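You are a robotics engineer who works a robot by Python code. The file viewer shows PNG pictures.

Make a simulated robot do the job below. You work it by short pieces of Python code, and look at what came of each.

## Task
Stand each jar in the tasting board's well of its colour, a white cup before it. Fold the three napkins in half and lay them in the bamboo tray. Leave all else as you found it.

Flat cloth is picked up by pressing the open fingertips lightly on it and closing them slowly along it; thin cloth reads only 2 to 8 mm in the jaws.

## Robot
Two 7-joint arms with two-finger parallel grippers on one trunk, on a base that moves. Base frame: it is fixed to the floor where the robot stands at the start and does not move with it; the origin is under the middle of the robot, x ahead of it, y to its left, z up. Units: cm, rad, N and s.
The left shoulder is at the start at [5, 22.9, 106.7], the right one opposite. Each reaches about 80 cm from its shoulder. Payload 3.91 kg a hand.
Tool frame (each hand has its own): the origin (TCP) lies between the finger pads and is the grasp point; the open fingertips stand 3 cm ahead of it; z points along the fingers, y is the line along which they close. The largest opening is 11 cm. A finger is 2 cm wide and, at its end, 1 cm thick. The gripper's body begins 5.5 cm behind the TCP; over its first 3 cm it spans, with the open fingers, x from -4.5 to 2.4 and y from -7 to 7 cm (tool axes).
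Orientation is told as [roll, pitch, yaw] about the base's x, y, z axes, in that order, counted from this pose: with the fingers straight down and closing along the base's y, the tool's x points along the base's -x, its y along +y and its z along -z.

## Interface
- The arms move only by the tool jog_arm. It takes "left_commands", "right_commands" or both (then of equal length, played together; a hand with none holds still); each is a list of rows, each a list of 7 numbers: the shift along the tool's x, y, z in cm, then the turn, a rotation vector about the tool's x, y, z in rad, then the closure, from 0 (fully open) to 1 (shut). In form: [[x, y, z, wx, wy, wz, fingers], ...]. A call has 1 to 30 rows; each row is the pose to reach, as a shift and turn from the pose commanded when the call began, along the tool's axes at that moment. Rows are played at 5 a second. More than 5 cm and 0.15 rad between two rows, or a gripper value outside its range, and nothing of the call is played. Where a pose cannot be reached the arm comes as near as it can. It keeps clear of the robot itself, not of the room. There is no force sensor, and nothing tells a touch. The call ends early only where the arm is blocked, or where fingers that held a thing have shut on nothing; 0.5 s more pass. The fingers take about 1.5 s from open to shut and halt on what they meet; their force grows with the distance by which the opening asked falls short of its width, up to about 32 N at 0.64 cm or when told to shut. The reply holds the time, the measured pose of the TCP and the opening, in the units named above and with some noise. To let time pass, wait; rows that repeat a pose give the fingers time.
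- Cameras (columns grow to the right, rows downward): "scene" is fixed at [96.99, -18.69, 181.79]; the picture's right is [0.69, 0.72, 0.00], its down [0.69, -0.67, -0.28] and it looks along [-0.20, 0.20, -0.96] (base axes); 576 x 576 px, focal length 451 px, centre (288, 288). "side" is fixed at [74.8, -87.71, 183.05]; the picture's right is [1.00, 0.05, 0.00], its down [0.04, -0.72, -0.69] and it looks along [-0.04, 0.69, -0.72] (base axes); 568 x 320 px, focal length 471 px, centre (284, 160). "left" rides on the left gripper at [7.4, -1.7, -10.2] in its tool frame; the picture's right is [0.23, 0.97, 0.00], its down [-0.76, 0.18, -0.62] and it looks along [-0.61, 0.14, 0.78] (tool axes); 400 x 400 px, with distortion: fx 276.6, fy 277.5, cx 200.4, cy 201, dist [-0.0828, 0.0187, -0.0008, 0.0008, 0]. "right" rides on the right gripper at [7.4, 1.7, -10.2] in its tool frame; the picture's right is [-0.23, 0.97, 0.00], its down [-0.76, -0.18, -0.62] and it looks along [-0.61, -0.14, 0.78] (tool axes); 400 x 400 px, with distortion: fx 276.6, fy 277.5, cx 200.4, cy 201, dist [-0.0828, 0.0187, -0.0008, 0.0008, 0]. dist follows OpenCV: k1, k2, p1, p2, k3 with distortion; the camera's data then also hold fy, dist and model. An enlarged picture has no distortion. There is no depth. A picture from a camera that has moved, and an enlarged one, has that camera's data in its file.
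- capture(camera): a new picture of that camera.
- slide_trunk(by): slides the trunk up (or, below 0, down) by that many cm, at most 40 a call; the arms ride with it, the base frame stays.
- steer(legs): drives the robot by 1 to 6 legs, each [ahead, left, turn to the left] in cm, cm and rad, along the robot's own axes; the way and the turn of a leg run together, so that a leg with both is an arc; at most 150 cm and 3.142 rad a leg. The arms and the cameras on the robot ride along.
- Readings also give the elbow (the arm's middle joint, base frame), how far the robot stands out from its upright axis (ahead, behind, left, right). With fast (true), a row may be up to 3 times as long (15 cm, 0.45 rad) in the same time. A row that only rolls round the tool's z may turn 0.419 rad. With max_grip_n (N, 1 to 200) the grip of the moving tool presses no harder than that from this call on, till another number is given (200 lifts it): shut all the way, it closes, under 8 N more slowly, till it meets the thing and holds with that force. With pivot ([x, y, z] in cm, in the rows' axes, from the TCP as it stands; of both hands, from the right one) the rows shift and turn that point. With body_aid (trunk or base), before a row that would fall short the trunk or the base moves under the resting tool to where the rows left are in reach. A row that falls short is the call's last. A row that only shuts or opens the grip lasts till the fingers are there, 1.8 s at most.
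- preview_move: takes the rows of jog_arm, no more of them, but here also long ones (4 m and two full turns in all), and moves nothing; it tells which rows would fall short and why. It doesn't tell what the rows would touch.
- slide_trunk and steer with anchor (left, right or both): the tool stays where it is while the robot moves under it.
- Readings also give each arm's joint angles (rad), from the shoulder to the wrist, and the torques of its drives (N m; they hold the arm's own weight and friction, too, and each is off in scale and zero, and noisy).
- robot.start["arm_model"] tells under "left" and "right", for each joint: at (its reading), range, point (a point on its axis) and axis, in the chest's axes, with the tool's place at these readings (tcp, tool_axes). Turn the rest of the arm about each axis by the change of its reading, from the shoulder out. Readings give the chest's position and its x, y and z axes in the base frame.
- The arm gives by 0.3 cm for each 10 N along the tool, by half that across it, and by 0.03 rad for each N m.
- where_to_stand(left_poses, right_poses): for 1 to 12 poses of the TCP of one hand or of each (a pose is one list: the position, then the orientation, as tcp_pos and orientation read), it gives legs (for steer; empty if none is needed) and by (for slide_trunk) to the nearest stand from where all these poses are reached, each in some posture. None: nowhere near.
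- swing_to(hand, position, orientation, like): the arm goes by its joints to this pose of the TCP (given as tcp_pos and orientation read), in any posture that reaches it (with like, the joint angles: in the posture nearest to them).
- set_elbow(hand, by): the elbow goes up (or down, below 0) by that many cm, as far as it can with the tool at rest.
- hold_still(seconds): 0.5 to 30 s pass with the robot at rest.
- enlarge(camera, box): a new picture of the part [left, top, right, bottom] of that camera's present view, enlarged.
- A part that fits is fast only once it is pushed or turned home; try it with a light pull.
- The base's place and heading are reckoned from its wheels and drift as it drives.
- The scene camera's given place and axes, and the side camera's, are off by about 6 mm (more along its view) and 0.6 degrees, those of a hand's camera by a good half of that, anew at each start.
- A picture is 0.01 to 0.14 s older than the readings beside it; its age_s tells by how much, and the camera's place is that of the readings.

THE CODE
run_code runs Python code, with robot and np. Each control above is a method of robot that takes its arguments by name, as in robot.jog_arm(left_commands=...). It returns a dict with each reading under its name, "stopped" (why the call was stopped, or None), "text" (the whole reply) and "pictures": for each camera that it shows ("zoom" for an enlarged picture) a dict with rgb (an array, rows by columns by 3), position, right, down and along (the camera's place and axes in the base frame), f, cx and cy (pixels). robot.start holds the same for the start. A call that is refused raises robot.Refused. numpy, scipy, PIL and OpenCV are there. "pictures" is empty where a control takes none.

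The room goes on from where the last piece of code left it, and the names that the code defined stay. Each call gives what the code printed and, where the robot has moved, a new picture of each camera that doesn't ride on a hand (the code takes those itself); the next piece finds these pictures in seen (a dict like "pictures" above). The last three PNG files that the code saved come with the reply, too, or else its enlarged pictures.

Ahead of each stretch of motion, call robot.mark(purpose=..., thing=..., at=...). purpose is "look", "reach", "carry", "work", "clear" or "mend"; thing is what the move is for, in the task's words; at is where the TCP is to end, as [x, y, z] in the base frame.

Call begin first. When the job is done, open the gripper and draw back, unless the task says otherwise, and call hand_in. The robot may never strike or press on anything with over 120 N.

Request:
begin()

```text
The code runs in /workdir/runs/start0.
time: 0.0
left_tcp_pos: [46.42, 12.15, 102.63]
left_orientation: [0.004, -0.002, -0.005]
left_width: 10.99
left_joint angles: [1.958, 0.543, -1.628, 1.604, 1.906, -1.705, 1.066]
left_joint torques: [13.19, -0.72, 6.69, -1.56, 0.0, -0.16, -0.04]
left_elbow: [30.6, 37.2, 117.0]
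right_tcp_pos: [36.27, -20.88, 104.51]
right_orientation: [-0.003, 0.005, -0.009]
right_width: 10.99
right_joint angles: [2.222, 0.923, -1.761, 2.028, -1.073, 1.705, -2.033]
right_joint torques: [12.34, -3.89, 5.89, -3.04, -0.01, 0.03, -0.07]
right_elbow: [21.39, -46.39, 118.71]
trunk travel left (down, up): [-28.7, 21.6]
robot x, y, heading: [0.25, -0.11, -0.005]
stands out: [51.0, 30.0, 44.0, 53.0]
chest position: [-0.02, -0.02, 106.73]
chest axes: [[1.0, 0.0, 0.0], [0.0, 1.0, 0.0], [0.0, 0.0, 1.0]]
at 0 s; pictures: scene, side
```

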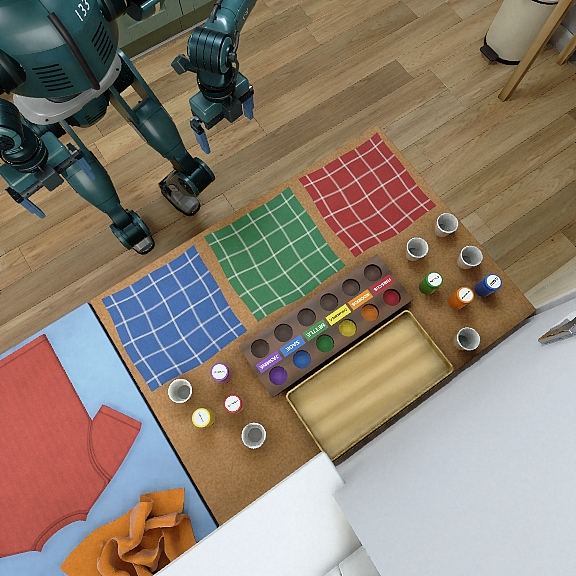

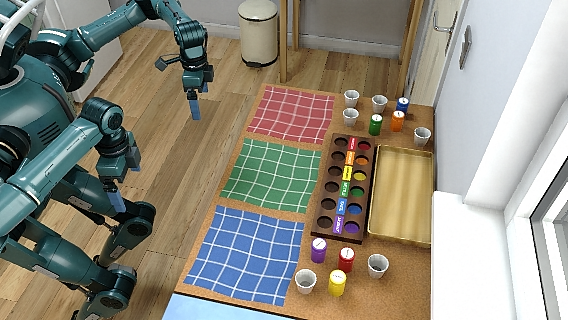

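```python
import numpy as np, cv2
from PIL import Image
print(robot.start.keys())
for k,v in robot.start['pictures'].items():
    print(k,{a:(b if a!='rgb' else b.shape) for a,b in v.items()})
print(robot.start['arm_model'])
z=robot.enlarge(camera='scene',box=[140,330,300,490]); 
print(z['text']); print({a:(b if a!='rgb' else b.shape) for a,b in z['pictures']['zoom'].items()})
Image.fromarray(z['pictures']['zoom']['rgb']).save('a.png')
z=robot.enlarge(camera='scene',box=[230,230,420,420]); Image.fromarray(z['pictures']['zoom']['rgb']).save('b.png')
z=robot.enlarge(camera='scene',box=[380,200,540,360]); Image.fromarray(z['pictures']['zoom']['rgb']).save('c.png')
```

```text
dict_keys(['stopped', 'text', 'time', 'left_tcp_pos', 'left_orientation', 'left_width', 'left_joint angles', 'left_joint torques', 'left_elbow', 'right_tcp_pos', 'right_orientation', 'right_width', 'right_joint angles', 'right_joint torques', 'right_elbow', 'trunk travel left (down, up)', 'robot x, y, heading', 'stands out', 'chest position', 'chest axes', 'pictures', 'arm_model'])
scene {'position': array([ 96.99, -18.69, 181.79]), 'right': array([0.6943, 0.7197, 0.    ]), 'down': array([ 0.6902, -0.6657, -0.2836]), 'along': array([-0.2041,  0.1969, -0.9589]), 'f': 450.9, 'cx': 288.0, 'cy': 288.0, 'age_s': 0.112, 'rgb': (576, 576, 3)}
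right {'position': array([ 29.  , -19.04, 114.82]), 'right': array([ 0.2364,  0.9716, -0.0049]), 'down': array([ 0.7624, -0.1824,  0.6209]), 'along': array([ 0.6025, -0.1505, -0.7838]), 'f': 276.6, 'cx': 200.4, 'cy': 201.0, 'fy': 277.5, 'dist': array([-0.0828,  0.0187, -0.0008,  0.0008,  0.    ]), 'model': 'radial', 'age_s': 0.03, 'rgb': (400, 400, 3)}
left {'position': array([ 39.08,  10.44, 112.82]), 'right': array([-0.22  ,  0.9755,  0.0023]), 'down': array([0.7615, 0.1702, 0.6255]), 'along': array([ 0.6098,  0.1394, -0.7803]), 'f': 276.6, 'cx': 200.4, 'cy': 201.0, 'fy': 277.5, 'dist': array([-0.0828,  0.0187, -0.0008,  0.0008,  0.    ]), 'model': 'radial', 'age_s': 0.025, 'rgb': (400, 400, 3)}
side {'position': array([ 74.8 , -87.71, 183.05]), 'right': array([0.9985, 0.054 , 0.    ]), 'down': array([ 0.0391, -0.7231, -0.6897]), 'along': array([-0.0372,  0.6887, -0.7241]), 'f': 470.7, 'cx': 284.0, 'cy': 160.0, 'age_s': 0.108, 'rgb': (320, 568, 3)}
{'left': {'at': [1.95896, 0.5435, -1.62926, 1.60308, 1.90538, -1.70484, 1.06587], 'range': [[-1.15192, 2.96706], [-0.40143, 2.56563], [-2.56563, 2.56563], [0.03491, 2.51327], [-2.86234, 2.86234], [-2.00713, 2.00713], [-3.00197, 3.00197]], 'point': [[5.0, 16.46, 0.0], [5.0, 22.9, 0.0], [12.37, 27.71, 3.01], [30.56, 37.22, 10.33], [36.73, 29.84, 12.24], [46.4, 12.08, 14.91], [46.4, 12.1, 9.41]], 'axis': [[0.0, -1.0, 0.0], [-0.3786, 0.0, 0.9256], [-0.7922, -0.5172, -0.324], [0.3499, 0.05, -0.9354], [-0.4741, 0.8707, -0.1308], [-0.878, -0.4786, -0.0029], [-0.0012, -0.0039, 1.0]], 'slides': [False, False, False, False, False, False, False], 'tcp': [46.42, 12.16, -4.09], 'tool_axes': [[-1.0, 0.006, -0.0012], [0.006, 1.0, 0.0039], [0.0012, 0.0039, -1.0]]}, 'right': {'at': [2.22111, 0.9231, -1.76034, 2.0279, -1.07285, 1.70571, -2.03331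], 'range': [[-1.15192, 2.96706], [-0.40143, 2.56563], [-2.56563, 2.56563], [0.03491, 2.51327], [-2.86234, 2.86234], [-2.00713, 2.00713], [-3.00197, 3.00197]], 'point': [[5.0, -16.46, 0.0], [5.0, -22.9, 0.0], [9.47, -30.32, 3.4], [21.36, -46.44, 11.97], [27.19, -38.86, 14.16], [36.37, -20.84, 16.81], [36.34, -20.85, 11.31]], 'axis': [[0.0, -1.0, 0.0], [0.6054, 0.0, -0.7959], [0.4802, -0.7975, 0.3653], [-0.475, 0.1137, 0.8726], [0.4498, 0.8837, 0.1297], [-0.8914, 0.4532, 0.0031], [-0.005, -0.0029, -1.0]], 'slides': [False, False, False, False, False, False, False], 'tcp': [36.27, -20.89, -2.19], 'tool_axes': [[-1.0, 0.0079, 0.005], [0.0079, 1.0, -0.0029], [-0.005, -0.0029, -1.0]]}}
3.60 times; it has an f, cx and cy of its own
{'position': array([ 96.99, -18.69, 181.79]), 'right': array([0.6943, 0.7197, 0.    ]), 'down': array([ 0.6902, -0.6657, -0.2836]), 'along': array([-0.2041,  0.1969, -0.9589]), 'f': 1623.1, 'cx': 532.8, 'cy': -151.2, 'age_s': 0.112, 'rgb': (576, 576, 3)}
at 0 s; pictures: a.png, b.png, c.png
```

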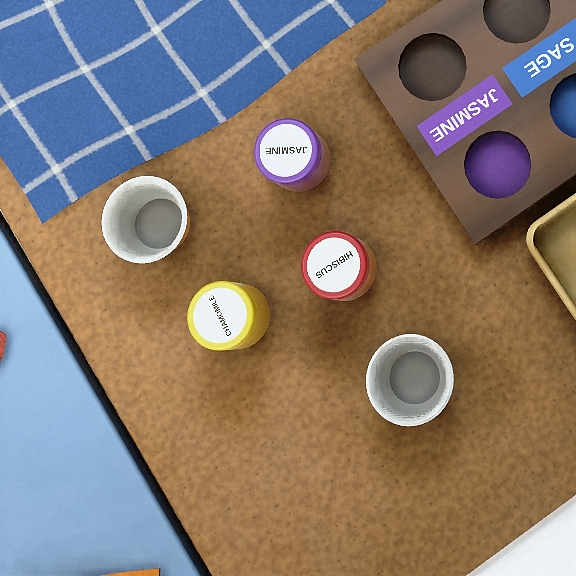

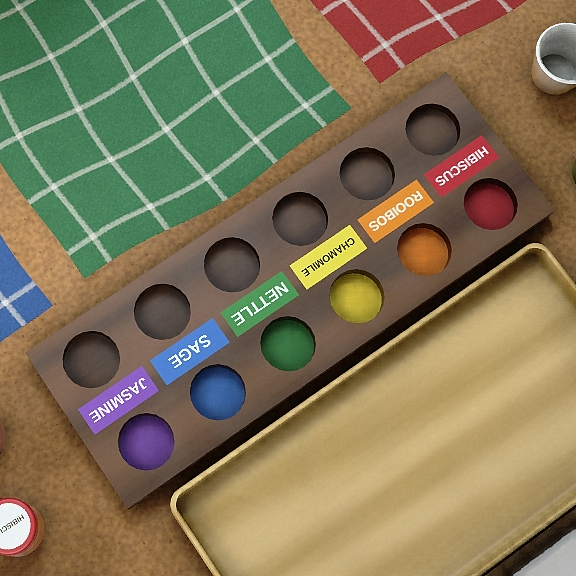

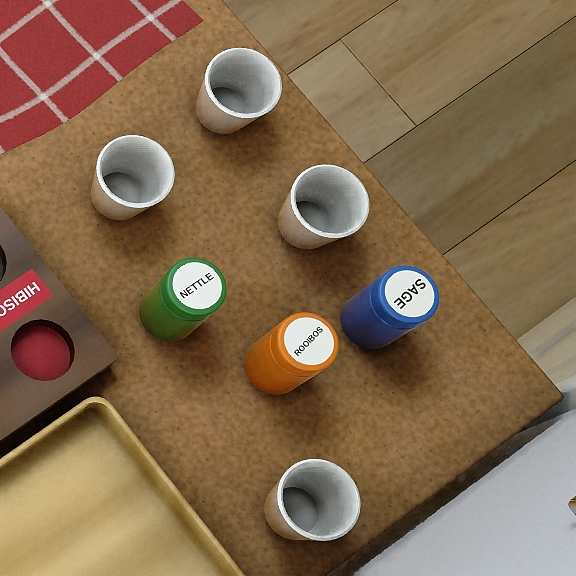

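```python
Z={}
def zoom(cam,box,name):
    z=robot.enlarge(camera=cam,box=box)['pictures']['zoom']
    Z[name]=z
    Image.fromarray(z['rgb']).save(name+'.png')
    print(name,z['rgb'].shape,z['f'],z['cx'],z['cy'])
    return z
zoom('scene',[140,330,300,490],'sa');zoom('scene',[230,230,420,420],'sb');zoom('scene',[380,200,540,360],'sc')
zoom('side',[280,220,410,310],'a')
zoom('side',[295,125,445,250],'b')
zoom('side',[325,80,445,160],'c')
```

```text
sa (576, 576, 3) 1623.1 532.8 -151.2
sb (576, 576, 3) 1366.8 175.8 175.8
sc (576, 576, 3) 1623.1 -331.2 316.8
a (320, 568, 3) 1673.5 67.1 -213.3
b (320, 568, 3) 1204.9 63.8 89.6
c (320, 568, 3) 1882.7 -120.0 320.0
at 0 s; pictures: a.png, b.png, c.png
```

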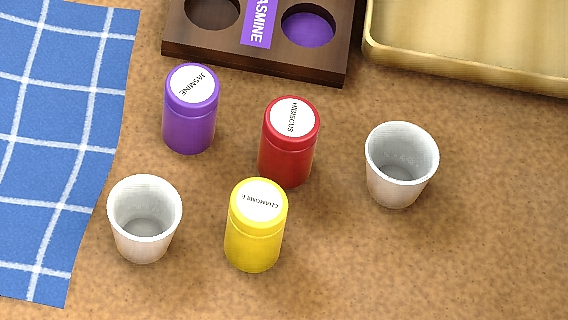

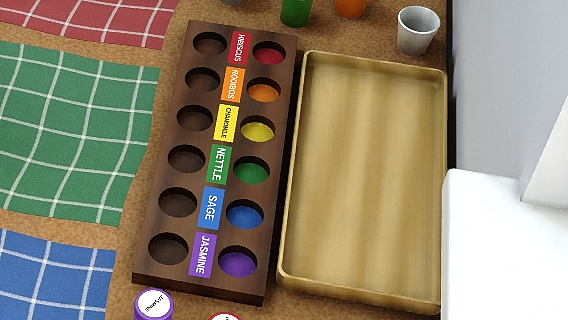

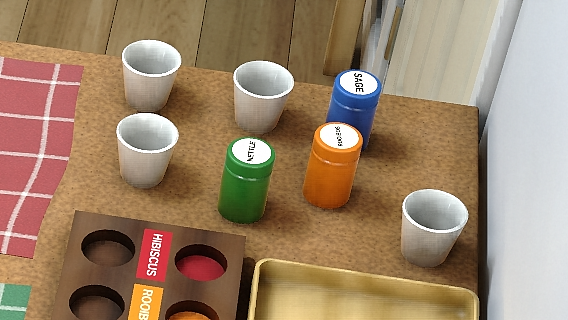

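```python
def ray(p,u,v):
    if 'dist' in p and p.get('model')=='radial':
        K=np.array([[p['f'],0,p['cx']],[0,p['fy'],p['cy']],[0,0,1]])
        x,y=cv2.undistortPoints(np.array([[[u,v]]],float),K,np.array(p['dist']))[0,0]
    else:
        x=(u-p['cx'])/p['f']; y=(v-p['cy'])/p.get('fy',p['f'])
    d=p['along']+x*p['right']+y*p['down']
    return np.array(p['position']),d/np.linalg.norm(d)
def onz(p,u,v,z):
    o,d=ray(p,u,v); return o+d*(z-o[2])/d[2]
def tri(*obs):
    A=np.zeros((3,3));b=np.zeros(3);R=[ray(*o) for o in obs]
    for o,d in R:
        M=np.eye(3)-np.outer(d,d);A+=M;b+=M@o
    X=np.linalg.solve(A,b)
    return X,[np.linalg.norm(np.cross(X-o,d)) for o,d in R]
def proj(p,X):
    d=np.array(X,float)-p['position']; z=d@p['along']
    x=d@p['right']/z;y=d@p['down']/z
    if 'dist' in p and p.get('model')=='radial':
        k1,k2,p1,p2,k3=p['dist'];r2=x*x+y*y;s=1+k1*r2+k2*r2*r2
        x,y=x*s+2*p1*x*y+p2*(r2+2*x*x),y*s+p1*(r2+2*y*y)+2*p2*x*y
    return np.array([p['cx']+p['f']*x,p['cy']+p.get('fy',p['f'])*y])
np.set_printoptions(precision=2,suppress=True,linewidth=160)
P={
'purple':((Z['sa'],286,151),(Z['a'],192,84)),
'red':((Z['sa'],334,264),(Z['a'],291,117)),
'yellow':((Z['sa'],219,315),(Z['a'],259,200)),
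'cupR1':((Z['sa'],145,219),(Z['a'],144,207)),
'cupR2':((Z['sa'],409.5,380),(Z['a'],402,152)),
'green':((Z['sc'],197,286),(Z['c'],251,152)),
'orange':((Z['sc'],309,341),(Z['c'],338,136)),
'blue':((Z['sc'],410,293),(Z['c'],357,83)),
'cupL1':((Z['sc'],243,83),(Z['c'],151,57)),
'cupL2':((Z['sc'],135,172),(Z['c'],147,132)),
'cupL3':((Z['sc'],331,200),(Z['c'],263,79)),
'cupL4':((Z['sc'],319,500),(Z['c'],435,211)),
'wpurple':((Z['sb'],146,441),(Z['b'],238,262)),
'wblue':((Z['sb'],217.5,391.5),(Z['b'],245,214)),
'wgreen':((Z['sb'],287.5,343),(Z['b'],251,170)),
'wyellow':((Z['sb'],356,296),(Z['b'],257.5,128)),
'worange':((Z['sb'],424,249.5),(Z['b'],263,89)),
'wred':((Z['sb'],490.5,204),(Z['b'],269,53)),
'cpurple':((Z['sb'],91,359),(Z['b'],168,249)),
'cblue':((Z['sb'],161.5,311),(Z['b'],177,202)),
'cgreen':((Z['sb'],231.5,264),(Z['b'],186,159)),
'cyellow':((Z['sb'],300,218),(Z['b'],194.5,118)),
'corange':((Z['sb'],367,173),(Z['b'],202,79)),
'cred':((Z['sb'],432.5,129),(Z['b'],209.5,43)),
'bluenapcorner':((Z['sa'],43,223),(Z['a'],63,308)),
'greennapcorner':((Z['sb'],81,277),(Z['b'],118,226)),
'greennapcorner2':((Z['sb'],351,108),(Z['b'],160,68)),
'rednapcorner':((Z['sb'],380,83),(Z['b'],161,50)),
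'boardc':((Z['sb'],27,353),(Z['b'],132,272)),
}
T={}
for k,v in P.items():
    X,e=tri(*v);T[k]=X;print(k,X,np.array(e))
for h in('left','right'):
    Image.fromarray(robot.start['pictures'][h]['rgb']).resize((800,800),Image.LANCZOS).save(h+'.png')
```

```text
purple [ 79.79 -22.23  84.9 ] [0.15 0.15]
red [ 86.55 -24.52  84.87] [0.14 0.14]
yellow [ 84.15 -31.14  85.16] [0.18 0.18]
cupR1 [ 76.69 -30.96  83.24] [0.18 0.18]
cupR2 [ 94.21 -25.82  83.19] [0.13 0.13]
green [98.05 26.89 83.72] [0.17 0.17]
orange [105.25  29.24  83.67] [0.11 0.11]
blue [107.69  36.48  83.34] [0.11 0.11]
cupL1 [90.88 40.67 82.08] [0.19 0.19]
cupL2 [90.1  30.58 82.29] [0.18 0.18]
cupL3 [100.3   38.67  81.69] [0.17 0.17]
cupL4 [112.37  22.59  81.98] [0.08 0.08]
wpurple [ 88.67 -13.55  80.29] [0.23 0.23]
wblue [89.71 -7.25 80.31] [0.22 0.22]
wgreen [90.73 -0.92 80.13] [0.19 0.19]
wyellow [91.81  5.33 80.19] [0.18 0.18]
worange [92.87 11.74 80.  ] [0.15 0.15]
wred [93.98 18.16 79.72] [0.18 0.18]
cpurple [ 81.45 -12.34  80.36] [0.21 0.21]
cblue [82.47 -6.06 80.37] [0.19 0.19]
cgreen [83.54  0.3  80.14] [0.21 0.21]
cyellow [84.62  6.65 80.06] [0.22 0.22]
corange [85.67 12.97 80.06] [0.19 0.19]
cred [86.74 19.3  79.95] [0.2 0.2]
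bluenapcorner [ 71.58 -36.21  78.82] [0.18 0.18]
greennapcorner [76.13 -8.52 78.96] [0.26 0.26]
greennapcorner2 [80.78 16.63 77.98] [0.21 0.21]
rednapcorner [80.91 19.89 77.88] [0.21 0.21]
boardc [ 77.77 -15.46  80.35] [0.17 0.17]
at 0 s; pictures: left.png, right.png
```

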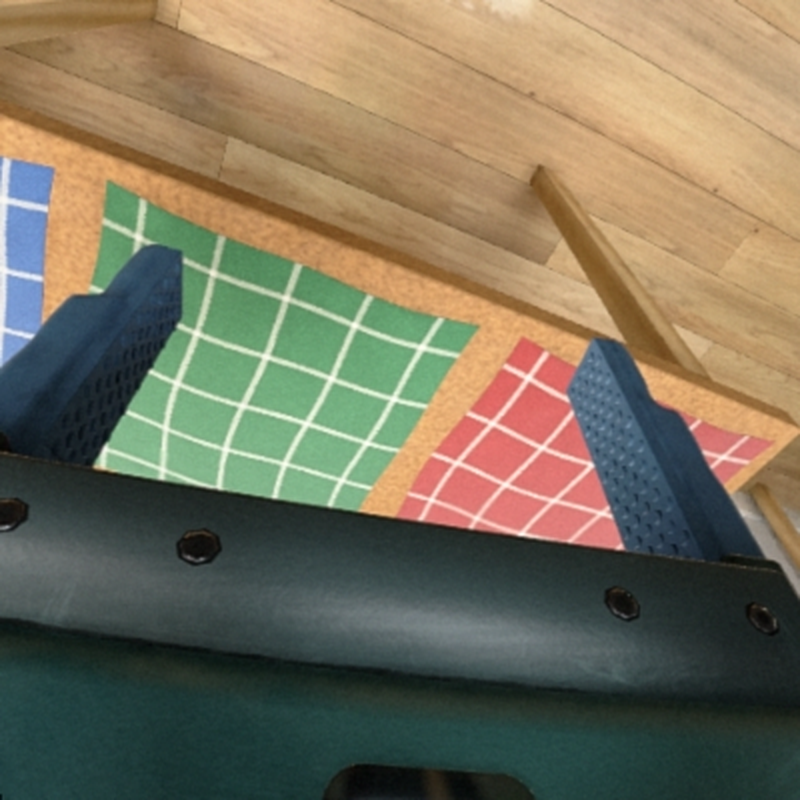

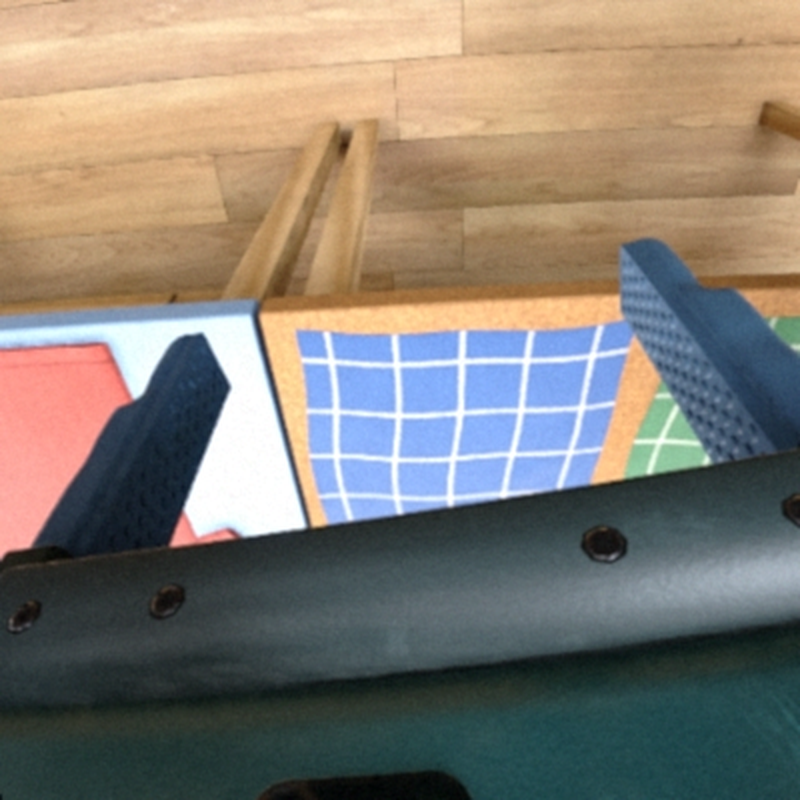

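```python
zoom('scene',[90,235,260,405],'s_blue');zoom('scene',[190,170,360,340],'s_green');zoom('scene',[285,110,455,280],'s_red')
```

```text
s_blue (576, 576, 3) 1527.7 670.9 179.6
s_green (576, 576, 3) 1527.7 332.0 399.8
s_red (576, 576, 3) 1527.7 10.2 603.1
at 0 s; pictures: s_blue.png, s_green.png, s_red.png
```

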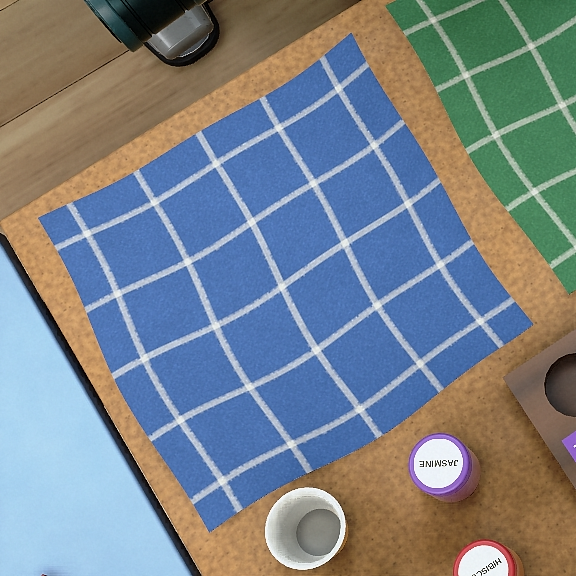

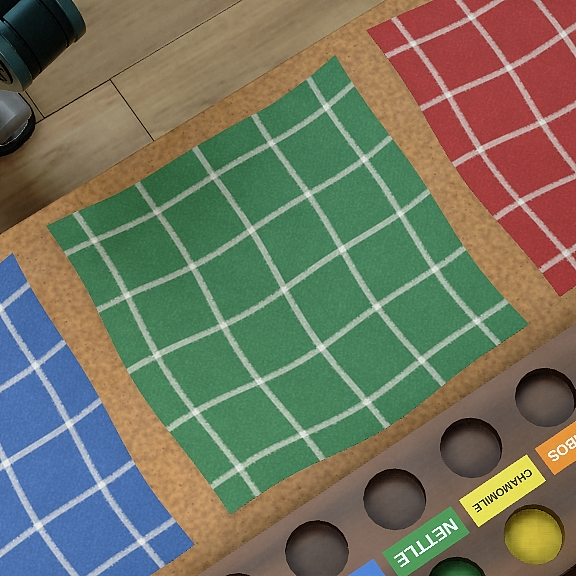

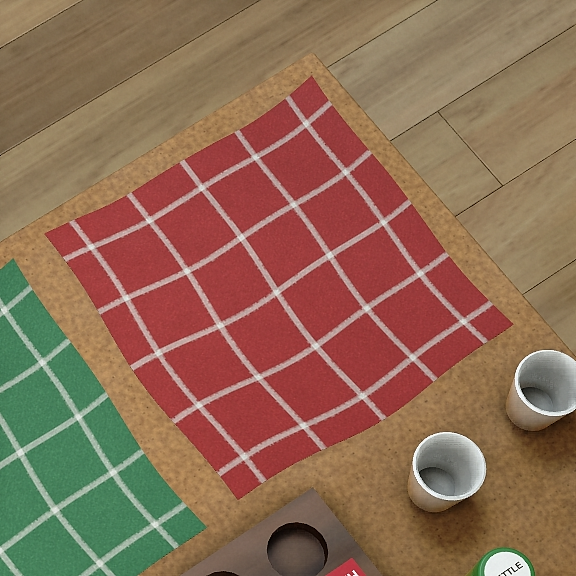

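```python
zoom('side',[150,195,360,315],'d_blue');zoom('side',[200,130,360,220],'d_green');zoom('side',[230,75,360,150],'d_red')
```

```text
d_blue (320, 568, 3) 1255.1 361.3 -93.3
d_green (320, 568, 3) 1670.9 298.2 106.8
d_red (320, 568, 3) 2008.2 237.1 362.7
at 0 s; pictures: d_blue.png, d_green.png, d_red.png
```

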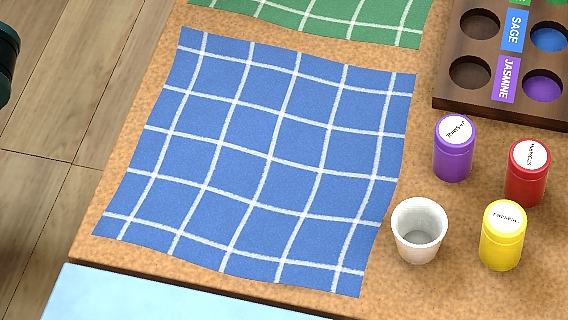

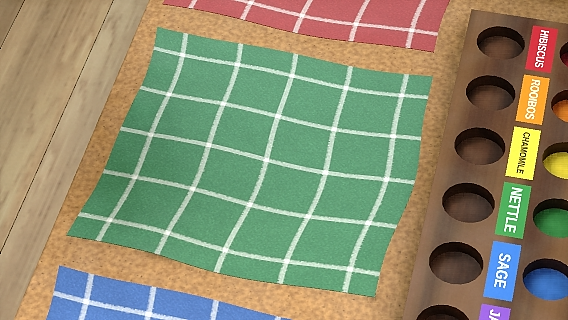

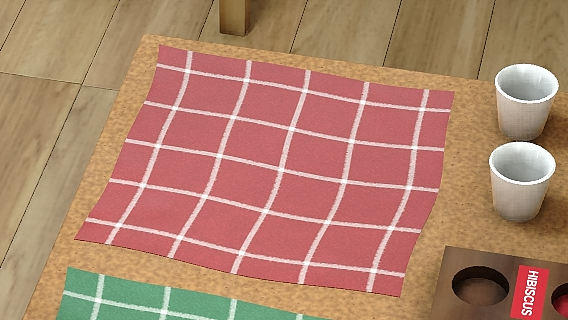

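```python
from scipy.optimize import least_squares
from scipy.spatial.transform import Rotation as Rot
G={'blue':[[(86,231),(154,203),(217,164),(279,127),(339,89)],[(118,293),(188,262),(251,223),(314,184),(375,146)],[(145,359),(216,325),(282,286),(345,243),(408,204)],[(181,421),(249,387),(316,350),(378,305),(441,264)],[(222,482),(291,443),(360,408),(421,365),(483,321)]],
'green':[[(96,240),(157,211),(214,176),(272,143),(327,107)],[(128,295),(194,266),(251,230),(309,194),(365,160)],[(157,355),(224,326),(285,289),(343,250),(401,213)],[(196,412),(260,381),(321,347),(377,307),(435,270)],[(239,468),(304,434),(367,402),(422,361),(478,320)]],
'red':[[(91,246),(149,219),(202,188),(256,157),(306,123)],[(126,297),(187,271),(241,237),(294,205),(346,172)],[(158,353),(221,325),(277,292),(330,255),(383,222)],[(199,406),(260,378),(316,346),(367,309),(420,274)],[(244,457),(304,425),(363,396),(413,358),(465,320)]]}
def white(p,s):
    return cv2.GaussianBlur(p['rgb'].min(2).astype(np.float32),(0,0),s)
def refine(W,uv,r):
    u,v=int(round(uv[0])),int(round(uv[1]))
    if u-r<1 or v-r<1 or u+r>=W.shape[1]-1 or v+r>=W.shape[0]-1: return None
    w=W[v-r:v+r+1,u-r:u+r+1]; j,i=np.unravel_index(w.argmax(),w.shape)
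    if i in(0,2*r) or j in (0,2*r): return None
    u+=i-r;v+=j-r
    dx=0.5*(W[v,u-1]-W[v,u+1])/(W[v,u-1]-2*W[v,u]+W[v,u+1]);dy=0.5*(W[v-1,u]-W[v+1,u])/(W[v-1,u]-2*W[v,u]+W[v+1,u])
    return np.array([u+dx,v+dy])
OBS={}
for c in G:
    ps=Z['s_'+c];pd=Z['d_'+c];Ws=white(ps,4);Wd=white(pd,4)
    im=pd['rgb'].copy()
    for i in range(5):
        for j in range(5):
            a=refine(Ws,G[c][i][j],5)
            if a is None: continue
            X=onz(ps,*a,{'blue':78.8,'green':78.5,'red':77.8}[c])
            b=refine(Wd,proj(pd,X),12)
            OBS[(c,i,j)]=[('scene',ps,a)]
            if b is not None:
                OBS[(c,i,j)].append(('side',pd,b)); cv2.circle(im,tuple(int(round(t)) for t in b),3,(0,0,0),1)
                if i in(0,4) and j in (0,4): print(c,i,j,tri((ps,*a),(pd,*b)))
ims=[]
for h in('left','right'):
    p=robot.start['pictures'][h];im=cv2.resize(p['rgb'],(800,800),interpolation=cv2.INTER_CUBIC)
    for k,o in OBS.items():
        X=onz(o[0][1],*o[0][2],78.3);uv=proj(p,X)
        cv2.circle(im,tuple(int(round(t*2+.5)) for t in uv),3,(0,0,0),1)
    Image.fromarray(im).save(h+'.png')
```

```text
blue 0 0 (array([ 49.93, -29.56,  78.89]), [np.float64(0.22754608318512914), np.float64(0.22754608318512623)])
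blue 0 4 (array([ 53.84, -10.02,  78.71]), [np.float64(0.25166408272341656), np.float64(0.2516640827234324)])
blue 4 0 (array([ 69.59, -33.54,  78.91]), [np.float64(0.2039396738096831), np.float64(0.2039396738096796)])
blue 4 4 (array([ 73.42, -13.99,  78.67]), [np.float64(0.20395295545493106), np.float64(0.20395295545494402)])
green 0 0 (array([54.54, -1.66, 78.57]), [np.float64(0.26372405834006457), np.float64(0.26372405834007806)])
green 0 4 (array([58.46, 18.01, 78.31]), [np.float64(0.2834469662687849), np.float64(0.2834469662687647)])
green 4 0 (array([74.25, -5.63, 78.51]), [np.float64(0.221842285915296), np.float64(0.22184228591530408)])
green 4 4 (array([78.11, 14.09, 78.17]), [np.float64(0.23038837799439965), np.float64(0.23038837799441025)])
red 0 0 (array([59.16, 26.47, 78.14]), [np.float64(0.30674064720405747), np.float64(0.30674064720405536)])
red 0 4 (array([63.07, 46.29, 77.82]), [np.float64(0.3350618981765404), np.float64(0.33506189817653564)])
red 4 0 (array([78.93, 22.51, 78.01]), [np.float64(0.25295548906034376), np.float64(0.2529554890603412)])
red 4 4 (array([82.8 , 42.48, 77.58]), [np.float64(0.2636265914711605), np.float64(0.26362659147116185)])
at 0 s; pictures: left.png, right.png
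```

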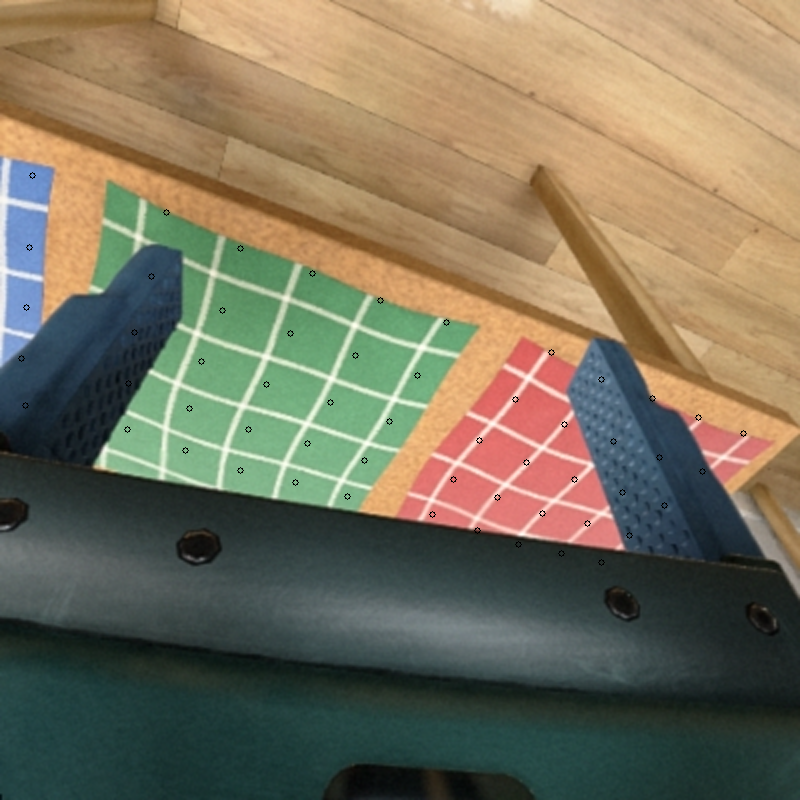

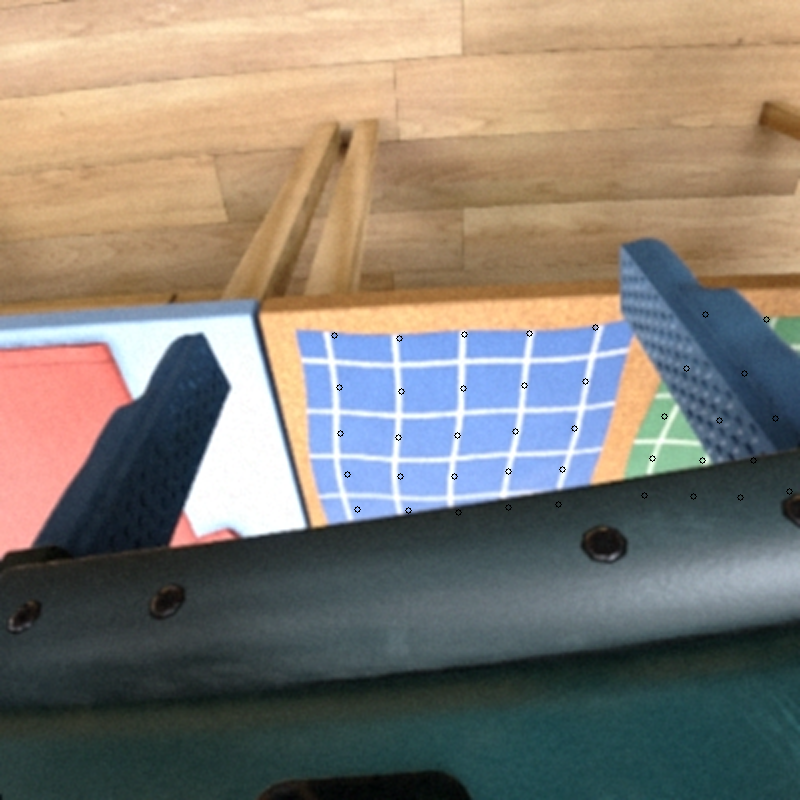

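```python
HR={('blue',0,0):(334,361),('blue',0,1):(396,364),('blue',0,2):(462,360),('blue',0,3):(529,359),('blue',0,4):(597,353),('blue',1,0):(337,411),('blue',1,1):(398,414),('blue',1,2):(460,412),('blue',1,3):(522,409),('blue',1,4):(584,405),('blue',2,0):(338,455),('blue',2,1):(396,459),('blue',2,2):(454,458),('blue',2,3):(514,455),('blue',2,4):(572,452),('blue',3,0):(345,495),('blue',3,1):(398,499),('green',2,0):(660,441)}
HL={('green',0,1):(215,273),('green',0,2):(288,298),('green',0,3):(357,326),('green',0,4):(425,348),('green',1,1):(199,334),('green',1,2):(267,357),('green',1,3):(333,380),('green',1,4):(396,400),('green',2,1):(178,383),('green',2,2):(243,405),('green',2,3):(308,426),('green',2,4):(369,443),('green',3,1):(167,428),('green',3,2):(226,450),('green',3,3):(286,466),('green',3,4):(344,481),('red',0,0):(532,377),('red',1,0):(495,423),('red',1,1):(546,446),('red',2,0):(460,462),('red',2,1):(509,484),('red',3,0):(434,500)}
for h,H in(('right',HR),('left',HL)):
    p=robot.start['pictures'][h];W=white(p,1.5)
    for k,uv in H.items():
        a=refine(W,(np.array(uv)-.5)/2,3)
        if a is not None and k in OBS: OBS[k].append((h,p,a))
def corr(p,c):
    q=dict(p);R=Rot.from_rotvec(c[3:6]).as_matrix()
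    q['position']=p['position']+c[:3]
    for a in('right','down','along'): q[a]=R@p[a]
    return q
def corr_h(p,c):
    # correction in the camera's own axes
    B=np.array([p['right'],p['down'],p['along']]).T
    return corr(p,np.r_[B@c[:3],B@c[3:6]])
cams=['scene','side','left','right']
keys=[k for k in OBS if len(OBS[k])>1]
X0=np.array([onz(OBS[k][0][1],*OBS[k][0][2],77)[:2] for k in keys])
def res(x):
    C=x[:24].reshape(4,6);zt=x[24];XY=x[25:].reshape(-1,2);r=[]
    cache={}
    for k,xy in zip(keys,XY):
        for n,p,uv in OBS[k]:
            if id(p) not in cache: cache[id(p)]=corr_h(p,C[cams.index(n)])
            s=1.0 if n in('scene','side') else 0.4
            r+=list((proj(cache[id(p)],[*xy,zt])-uv-0.5)/s)
    for i in range(4):
        sp,sr=(0.4,0.007) if i<2 else (0.3,0.006)
        r+=list(C[i,:3]/np.array([sp,sp,sp*(2 if i<2 else 1)]))+list(C[i,3:]/sr)
    return np.array(r)
s=least_squares(res,np.r_[np.zeros(24),77,X0.ravel()],loss='soft_l1',x_scale='jac')
C0=s.x[:24].reshape(4,6);print(C0[:,:3],np.degrees(C0[:,3:]),s.x[24],np.std(s.fun),np.abs(s.fun).max())
cov=np.linalg.inv(s.jac.T@s.jac);print(np.sqrt(np.diag(cov))[24:29])
CC={n:C0[i] for i,n in enumerate(cams)}
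NP={k:xy for k,xy in zip(keys,s.x[25:].reshape(-1,2))}
def fix(p,n): return corr_h(p,CC[n])
for k,v in P.items():
    X,e=tri((fix(v[0][0],'scene'),*v[0][1:]),(fix(v[1][0],'side'),*v[1][1:]));T[k]=X;print(k,X,np.array(e))
```

```text
[[-0.09  0.31  0.12]
 [-0.25 -0.06 -0.06]
 [ 0.14  0.07  0.01]
 [-0.01  0.02  0.04]] [[-0.11 -0.08  0.11]
 [ 0.31  0.23  0.03]
 [ 0.1   0.13 -0.43]
 [-0.14  0.2  -0.22]] 80.43107438647088 0.18802264436612828 1.2482450436972226
[0.32 0.22 0.25 0.22 0.24]
purple [ 80.06 -22.58  86.53] [0.03 0.03]
red [ 86.71 -24.84  86.49] [0.02 0.02]
yellow [ 84.33 -31.35  86.69] [0.01 0.01]
cupR1 [ 76.99 -31.16  84.79] [0.01 0.01]
cupR2 [ 94.26 -26.14  84.87] [0. 0.]
green [98.06 25.06 86.39] [0. 0.]
orange [105.07  27.25  86.48] [0.02 0.02]
blue [107.43  34.12  86.36] [0.02 0.02]
cupL1 [91.1  38.32 85.03] [0.03 0.03]
cupL2 [90.32 28.68 84.98] [0.03 0.03]
cupL3 [100.25  36.29  84.73] [0. 0.]
cupL4 [112.02  20.83  84.73] [0. 0.]
wpurple [ 88.83 -14.1   82.19] [0.07 0.07]
wblue [89.87 -7.95 82.32] [0.05 0.05]
wgreen [90.88 -1.78 82.26] [0.03 0.03]
wyellow [91.95  4.3  82.44] [0.02 0.02]
worange [93.   10.5  82.39] [0.02 0.02]
wred [94.1  16.69 82.26] [0.01 0.01]
cpurple [ 81.74 -12.9   82.24] [0.02 0.02]
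cblue [82.76 -6.76 82.36] [0. 0.]
cgreen [83.83 -0.56 82.24] [0.02 0.02]
cyellow [84.91  5.61 82.28] [0.03 0.03]
corange [85.95 11.74 82.4 ] [0.01 0.01]
cred [87.02 17.85 82.44] [0. 0.]
bluenapcorner [ 71.94 -36.33  80.42] [0.01 0.01]
greennapcorner [76.52 -9.15 80.9 ] [0.05 0.05]
greennapcorner2 [81.18 15.3  80.4 ] [0.01 0.01]
rednapcorner [81.32 18.45 80.37] [0.01 0.01]
boardc [ 78.11 -15.94  82.17] [0.03 0.03]
at 0 s; pictures: none, as the robot has not moved
```

```python
zoom('scene',[0,0,290,290],'s_rob');zoom('side',[0,0,260,320],'d_rob');zoom('scene',[270,290,490,510],'s_tray')
```

```text
s_rob (576, 576, 3) 895.5 572.0 572.0
d_rob (320, 568, 3) 470.7 284.0 160.0
s_tray (576, 576, 3) 1180.5 47.1 -5.2
at 0 s; pictures: s_rob.png, d_rob.png, s_tray.png
```

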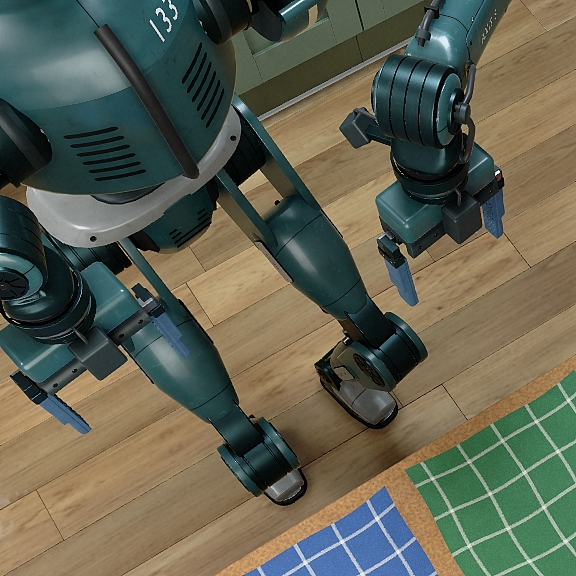

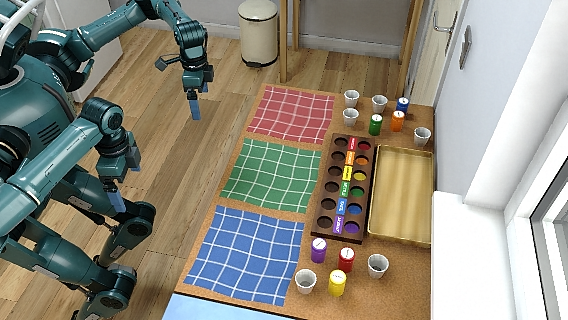

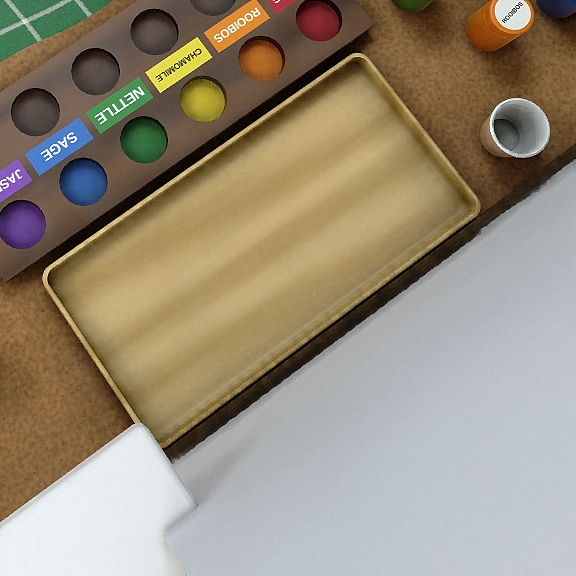

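```python
S0=fix(robot.start['pictures']['scene'],'scene');D0=fix(robot.start['pictures']['side'],'side')
ZF={k:fix(v,'scene' if v['position'][1]>-50 else 'side') for k,v in Z.items()}
print('knee L',tri((ZF['s_rob'],405,345),(D0,142,215)))
print('knee R',tri((ZF['s_rob'],245,470),(D0,112,300)))
print('L finger tips',tri((ZF['s_rob'],413,303),(D0,196,119)))
print('tray NR',tri((ZF['s_tray'],46,275),(ZF['b'],279,271)))
print('tray NL',tri((ZF['s_tray'],358,55),(ZF['b'],305,53)))
print('tray FL',tri((ZF['s_tray'],479,212),(ZF['b'],446,72)))
print('tray FR',onz(ZF['s_tray'],165,447,82.3))
print('sill corner',tri((ZF['s_tray'],138,424),(ZF['b'],447,172)))
print('sill back',tri((ZF['s_tray'],197,504),(ZF['b'],520,180)))
ZT=80.35
for n,p,uv in[('table NL',ZF['s_red'],(313,53)),('table NR',ZF['s_blue'],(0,222)),('table FL',ZF['sc'],(564,398)),('wall1',ZF['s_tray'],(170,460)),('wall2',ZF['s_tray'],(576,160))]: print(n,onz(p,*uv,ZT))
COR={'blue':[(39,217),(352,34),(533,324),(210,531)],'green':[(47,226),(335,56),(527,324),(232,514)],'red':[(46,233),(312,76),(513,323),(239,499)]}
NC={c:np.array([onz(ZF['s_'+c],*uv,ZT+.1)[:2] for uv in COR[c]]) for c in COR}
for c in NC: print(c,NC[c].ravel(),np.linalg.norm(NC[c]-np.roll(NC[c],1,0),axis=1))
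for pose in ([112,21,84,0,0,0],[112,21,84,0,-0.6,0],[107,34,84,0,-0.6,0],[94,17,86,0,0,0]):
    print(pose,robot.where_to_stand(left_poses=[pose])['text'])
```

```text
knee L (array([16.02, 17.73, 40.38]), [np.float64(0.23452311431080494), np.float64(0.23452311431078043)])
knee R (array([ 15.77, -17.6 ,  41.53]), [np.float64(0.2795621864051739), np.float64(0.279562186405151)])
L finger tips (array([46.63,  6.3 , 99.61]), [np.float64(0.3557132500417921), np.float64(0.3557132500417833)])
tray NR (array([ 93.04, -15.46,  82.72]), [np.float64(0.14633370434332418), np.float64(0.14633370434330578)])
tray NL (array([98.49, 16.73, 82.4 ]), [np.float64(0.11484494997965732), np.float64(0.11484494997965002)])
tray FL (array([114.37,  13.61,  83.22]), [np.float64(0.004686366618090329), np.float64(0.004686366618120148)])
tray FR [109.18 -17.93  82.3 ]
sill corner (array([104.63, -18.4 , 102.57]), [np.float64(0.04682437490681122), np.float64(0.04682437490683282)])
sill back (array([110.55, -19.14, 102.78]), [np.float64(0.19330593630185622), np.float64(0.19330593630185572)])
table NL [60.07 49.18 80.35]
table NR [ 45.79 -33.54  80.35]
table FL [119.37  38.99  80.35]
wall1 [110.37 -18.32  80.35]
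wall2 [117.8   23.93  80.35]
blue [ 47.41 -31.39  52.13  -7.19  76.46 -12.09  71.92 -36.29] [24.99 24.66 24.81 24.62]
green [52.18 -4.04 56.76 20.15 81.16 15.24 76.71 -8.85] [25.   24.62 24.89 24.5 ]
red [56.89 23.42 61.45 47.54 85.84 42.7  81.35 18.47] [24.96 24.55 24.87 24.65]
[112, 21, 84, 0, 0, 0] legs: [[82.5, 75.0, 0.0], [0.0, 0.0, -1.571]]
by: 0.0
[112, 21, 84, 0, -0.6, 0] legs: [[30.0, 15.0, 0.0], [0.0, 0.0, -1.047]]
by: 0.0
[107, 34, 84, 0, -0.6, 0] legs: [[37.5, 7.5, 0.0], [0.0, 0.0, -0.262]]
by: 0.0
[94, 17, 86, 0, 0, 0] legs: [[37.5, 7.5, 0.0], [0.0, 0.0, -0.262]]
by: 0.0
at 0 s; pictures: scene, side
```

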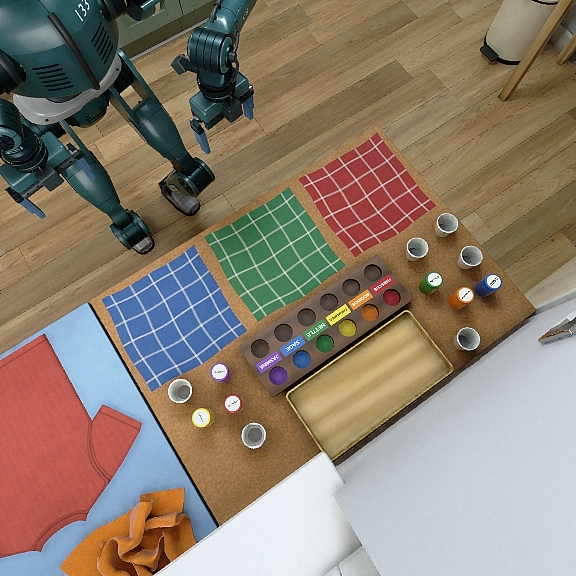

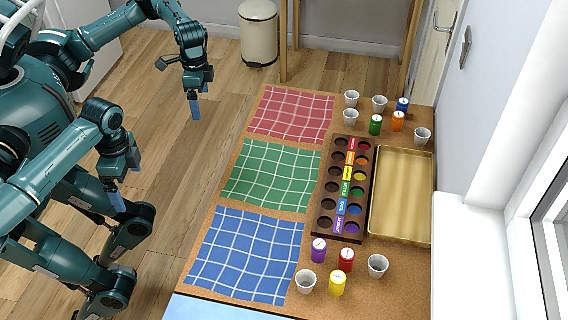

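```python
zoom('scene',[0,0,170,170],'s_rob2');zoom('side',[0,70,180,250],'d_rob2')
th=np.radians(-9.8);U=np.array([np.cos(th),np.sin(th),0]);V=np.array([-np.sin(th),np.cos(th),0]);W_=np.array([0,0,1.])
TB=np.array([U,V,W_]).T
def tf(X): return TB.T@np.array(X,float)
def bf(X): return TB@np.array(X,float)
for k in T: print(k,tf(T[k]))
for c in NC: print(c,np.array([tf([*p,0])[:2] for p in NC[c]]).ravel())
im=Image.fromarray(Z['d_rob2']['rgb']).resize((1136,640),Image.LANCZOS);a=np.array(im)
p=fix(Z['d_rob2'],'side')
for x in (10,15,20):
  for z in (70,80,90,100):
    uv=proj(p,[x,0,z])*2;cv2.circle(a,(int(uv[0]),int(uv[1])),3,(255,0,0),-1);cv2.putText(a,f'{x},{z}',(int(uv[0])+3,int(uv[1])),0,0.35,(255,255,0))
Image.fromarray(a).save('d_rob2.png')
```

```text
s_rob2 (576, 576, 3) 1527.7 975.8 975.8
d_rob2 (320, 568, 3) 836.7 504.9 160.0
purple [82.74 -8.62 86.53]
red [89.68 -9.72 86.49]
yellow [ 88.44 -16.53  86.69]
cupR1 [ 81.17 -17.6   84.79]
cupR2 [97.34 -9.72 84.87]
green [92.36 41.39 86.39]
orange [98.9  44.73 86.48]
blue [100.05  51.91  86.36]
cupL1 [83.25 53.26 85.03]
cupL2 [84.12 43.63 84.98]
cupL3 [92.61 52.82 84.73]
cupL4 [106.84  39.59  84.73]
wpurple [89.94  1.22 82.19]
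wblue [89.91  7.46 82.32]
wgreen [89.86 13.71 82.26]
wyellow [89.87 19.88 82.44]
worange [89.85 26.17 82.39]
wred [89.88 32.46 82.26]
cpurple [82.74  1.2  82.24]
cblue [82.7   7.42 82.36]
cgreen [82.7  13.72 82.24]
cyellow [82.71 19.98 82.28]
corange [82.7 26.2 82.4]
cred [82.71 32.4  82.44]
bluenapcorner [ 77.07 -23.55  80.42]
greennapcorner [76.97  4.01 80.9 ]
greennapcorner2 [77.39 28.89 80.4 ]
rednapcorner [76.99 32.02 80.37]
boardc [79.68 -2.41 82.17]
blue [ 52.06 -22.86  52.6    1.79  77.4    1.1   77.05 -23.52]
green [52.1   4.9  52.5  29.52 77.38 28.83 77.1   4.34]
red [52.08 32.76 52.46 57.31 77.32 56.69 77.02 32.04]
at 0 s; pictures: s_rob2.png, d_rob2.png
```

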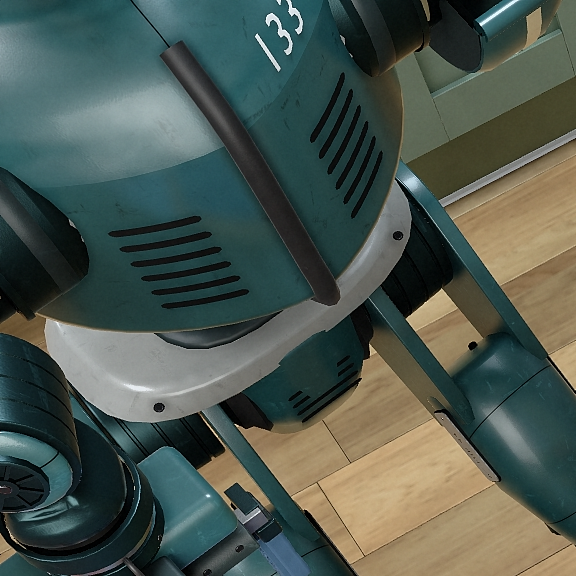

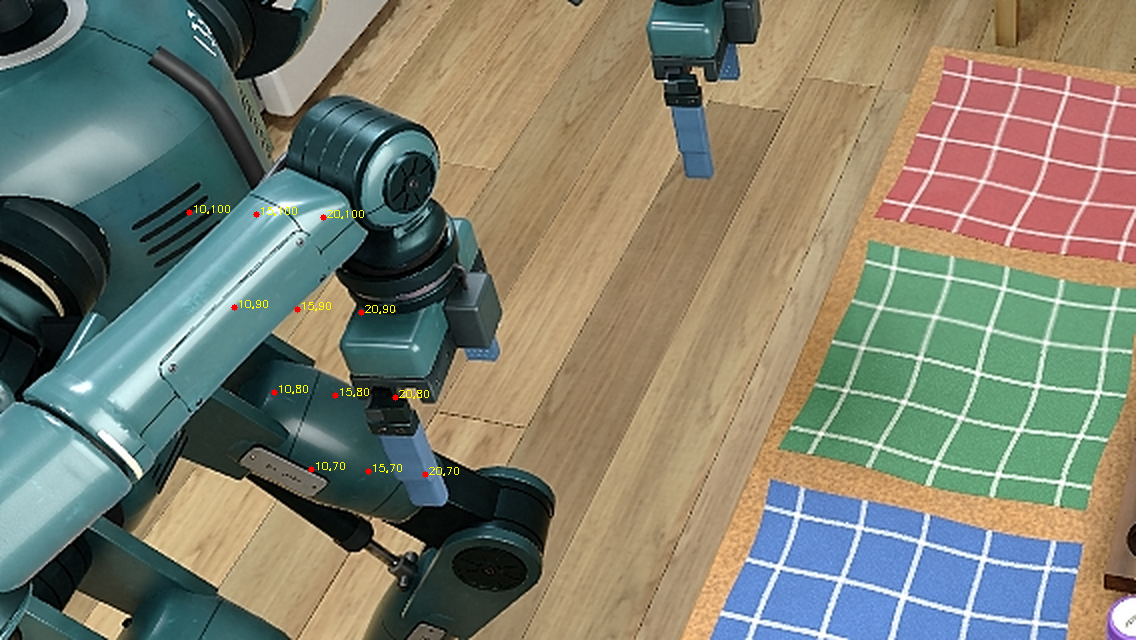

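```python
p=fix(Z['s_rob2'],'scene')
def ony(p,u,v,y):
    o,d=ray(p,u,v);return o+d*(y-o[1])/d[1]
for n,uv in[('bar bottom',(330,303)),('bar mid',(270,190)),('bar top',(175,48)),('plate',(300,342)),('pelvis',(335,415))]: print(n,ony(p,*uv,0))
print('screws', )
def sym(p,a,b):
    f=lambda y:(ony(p,*a,y)-ony(p,*b,-y))[[0,2]]
    s=least_squares(lambda y:f(y[0]),[8.]);return ony(p,*a,s.x[0]),s.fun
print(sym(p,(398,236),(158,407)))
print(sym(fix(Z['s_rob'],'scene'),(385,425),(290,500)))
print(sym(fix(Z['s_rob'],'scene'),(330,240),(205,350)))
p=fix(Z['d_rob2'],'side')
print(ony(p,(262/2),(180/2),0),ony(p,156/2,60/2,0))
# table legs from hand cameras
pr=fix(robot.start['pictures']['right'],'right');pl=fix(robot.start['pictures']['left'],'left')
for p,uv in[(pr,(368/2,122/2)),(pr,(326/2,126/2)),(pr,(765/2,112/2)),(pl,(540/2,170/2)),(pl,(155/2,8/2))]: print('leg',tf(onz(p,*uv,0)))
```

```text
bar bottom [15.04  0.   96.1 ]
bar mid [ 16.27   0.   106.8 ]
bar top [ 13.45   0.   114.84]
plate [-1.11  0.   77.9 ]
pelvis [-5.38  0.   64.48]
screws
(array([-3.13, 11.88, 78.62]), array([ 0.1, -0.1]))
(array([ -2.51,  14.31, -15.2 ]), array([ 0.7 , -0.36]))
(array([18.44, 11.21, 77.71]), array([-1.02,  0.76]))
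[ 16.54   0.   103.44] [ 12.7    0.   113.98]
leg [ 54.32 -22.1    0.  ]
leg [ 54.48 -30.27   0.  ]
leg [55.78 54.84  0.  ]
leg [54.96 54.7   0.  ]
leg [ 56.55 -20.7    0.  ]
at 0 s; pictures: none, as the robot has not moved
```

```python
from scipy.ndimage import map_coordinates
def projN(p,X):
    d=np.atleast_2d(X)-p['position']; z=d@p['along']
    x=d@p['right']/z;y=d@p['down']/z
    if 'dist' in p and p.get('model')=='radial':
        k1,k2,p1,p2,k3=p['dist'];r2=x*x+y*y;s=1+k1*r2+k2*r2*r2
        x,y=x*s+2*p1*x*y+p2*(r2+2*x*x),y*s+p1*(r2+2*y*y)+2*p2*x*y
    return np.c_[p['cx']+p['f']*x,p['cy']+p.get('fy',p['f'])*y]-0.5
def circ(c,r,a=None,n=72):
    if a is None: a=np.linspace(0,2*np.pi,n,endpoint=False)
    return np.array(c)+r*np.c_[np.cos(a),np.sin(a),0*a]
def draw(im,p,X,col=(255,255,0),s=1,closed=True):
    uv=(projN(p,X)+.5)*s-.5
    cv2.polylines(im,[np.round(uv*16).astype(np.int32)],closed,col,1,cv2.LINE_AA,4)
def edges(p,c,r,rng=0.4,a=None,sig=1.0,step=0.01):
    if a is None: a=np.linspace(0,2*np.pi,72,endpoint=False)
    I=cv2.GaussianBlur(p['rgb'].astype(np.float32),(0,0),sig)
    rs=np.arange(r-rng,r+rng,step);out=[]
    for t in a:
        X=np.array(c)+rs[:,None]*np.array([np.cos(t),np.sin(t),0]);uv=projN(p,X)
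        if uv.min()<1 or uv[:,0].max()>I.shape[1]-2 or uv[:,1].max()>I.shape[0]-2: continue
        prof=np.stack([map_coordinates(I[...,k],[uv[:,1],uv[:,0]],order=3,prefilter=False) for k in range(3)],1)
        g=np.linalg.norm(np.gradient(prof,axis=0),axis=1);i=g.argmax()
        if 0<i<len(rs)-1: out.append([*X[i],g[i]])
    return np.array(out)
def fitc(p,c,r,rng=0.4,a=None,fixr=False,it=2):
    c=np.array(c,float)
    for k in range(it):
        E=edges(p,c,r,rng,a)
        f=lambda x:np.linalg.norm(E[:,:2]-x[:2],axis=1)-(r if fixr else x[2])
        s=least_squares(f,[c[0],c[1],r],loss='cauchy',f_scale=0.03)
        c[:2]=s.x[:2]; r=r if fixr else s.x[2]; rng=max(rng*.6,.15)
    return c,r,np.mean(np.abs(s.fun)<0.05)
def zs(cam,X,half):
    p={'scene':S0,'side':D0}[cam];u,v=proj(p,X)
    hw=half if cam=='scene' else half*568/320
    z=robot.enlarge(camera=cam,box=[int(u-hw),int(v-half),int(u+hw),int(v+half)])['pictures']['zoom']
    return fix(z,cam)
OB={}
for k in ['purple','red','yellow','green','orange','blue','cupR1','cupR2','cupL1','cupL2','cupL3','cupL4','wpurple','wblue','wgreen','wyellow','worange','wred','cpurple','cblue','cgreen','cyellow','corange','cred']:
    z=zs('scene',T[k],48);c=T[k].copy()
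    if k.startswith('cup'): c[2]=84.85;r=2.6;rng=.2
    elif k[0] in 'wc': c[2]=82.3;r=2.07;rng=.3
    else: c[2]=86.5;r=1.4;rng=.25
    c,r,q=fitc(z,c,r,rng);OB[k]=c;print(k,tf(c),round(r,3),round(q,2))
for n,X in(('a',bf([86,-13,83])),('b',bf([86,5,82]))):
    z=zs('side',X,27);Z['z'+n]=z;Image.fromarray(z['rgb']).resize((1136,640),Image.LANCZOS).save(n+'.png')
z=zs('scene',bf([100,44,83]),48);Z['zc']=z;Image.fromarray(z['rgb']).resize((1152,1152),Image.LANCZOS).save('c.png')
```

```text
purple [82.71 -8.62 86.5 ] 1.504 1.0
red [89.72 -9.76 86.5 ] 1.502 1.0
yellow [ 88.45 -16.52  86.5 ] 1.502 1.0
green [92.35 41.36 86.5 ] 1.499 1.0
orange [98.92 44.71 86.5 ] 1.498 1.0
blue [100.08  51.78  86.5 ] 1.497 1.0
cupR1 [ 81.19 -17.63  84.85] 2.485 1.0
cupR2 [97.34 -9.7  84.85] 2.483 1.0
cupL1 [83.24 53.39 84.85] 2.477 1.0
cupL2 [84.1  43.75 84.85] 2.479 1.0
cupL3 [92.62 52.66 84.85] 2.478 1.0
cupL4 [106.8   39.55  84.85] 2.48 1.0
wpurple [89.92  1.21 82.3 ] 2.02 1.0
wblue [89.91  7.47 82.3 ] 2.018 1.0
wgreen [89.9  13.72 82.3 ] 2.018 1.0
wyellow [89.88 19.97 82.3 ] 2.013 0.91
worange [89.88 26.22 82.3 ] 2.018 0.93
wred [89.87 32.46 82.3 ] 2.018 1.0
cpurple [82.77  1.2  82.3 ] 2.088 1.0
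cblue [82.76  7.46 82.3 ] 2.087 1.0
cgreen [82.75 13.71 82.3 ] 2.087 1.0
cyellow [82.74 19.96 82.3 ] 2.087 1.0
corange [82.74 26.2  82.3 ] 2.088 1.0
cred [82.73 32.45 82.3 ] 2.087 1.0
at 0 s; pictures: a.png, b.png, c.png
```

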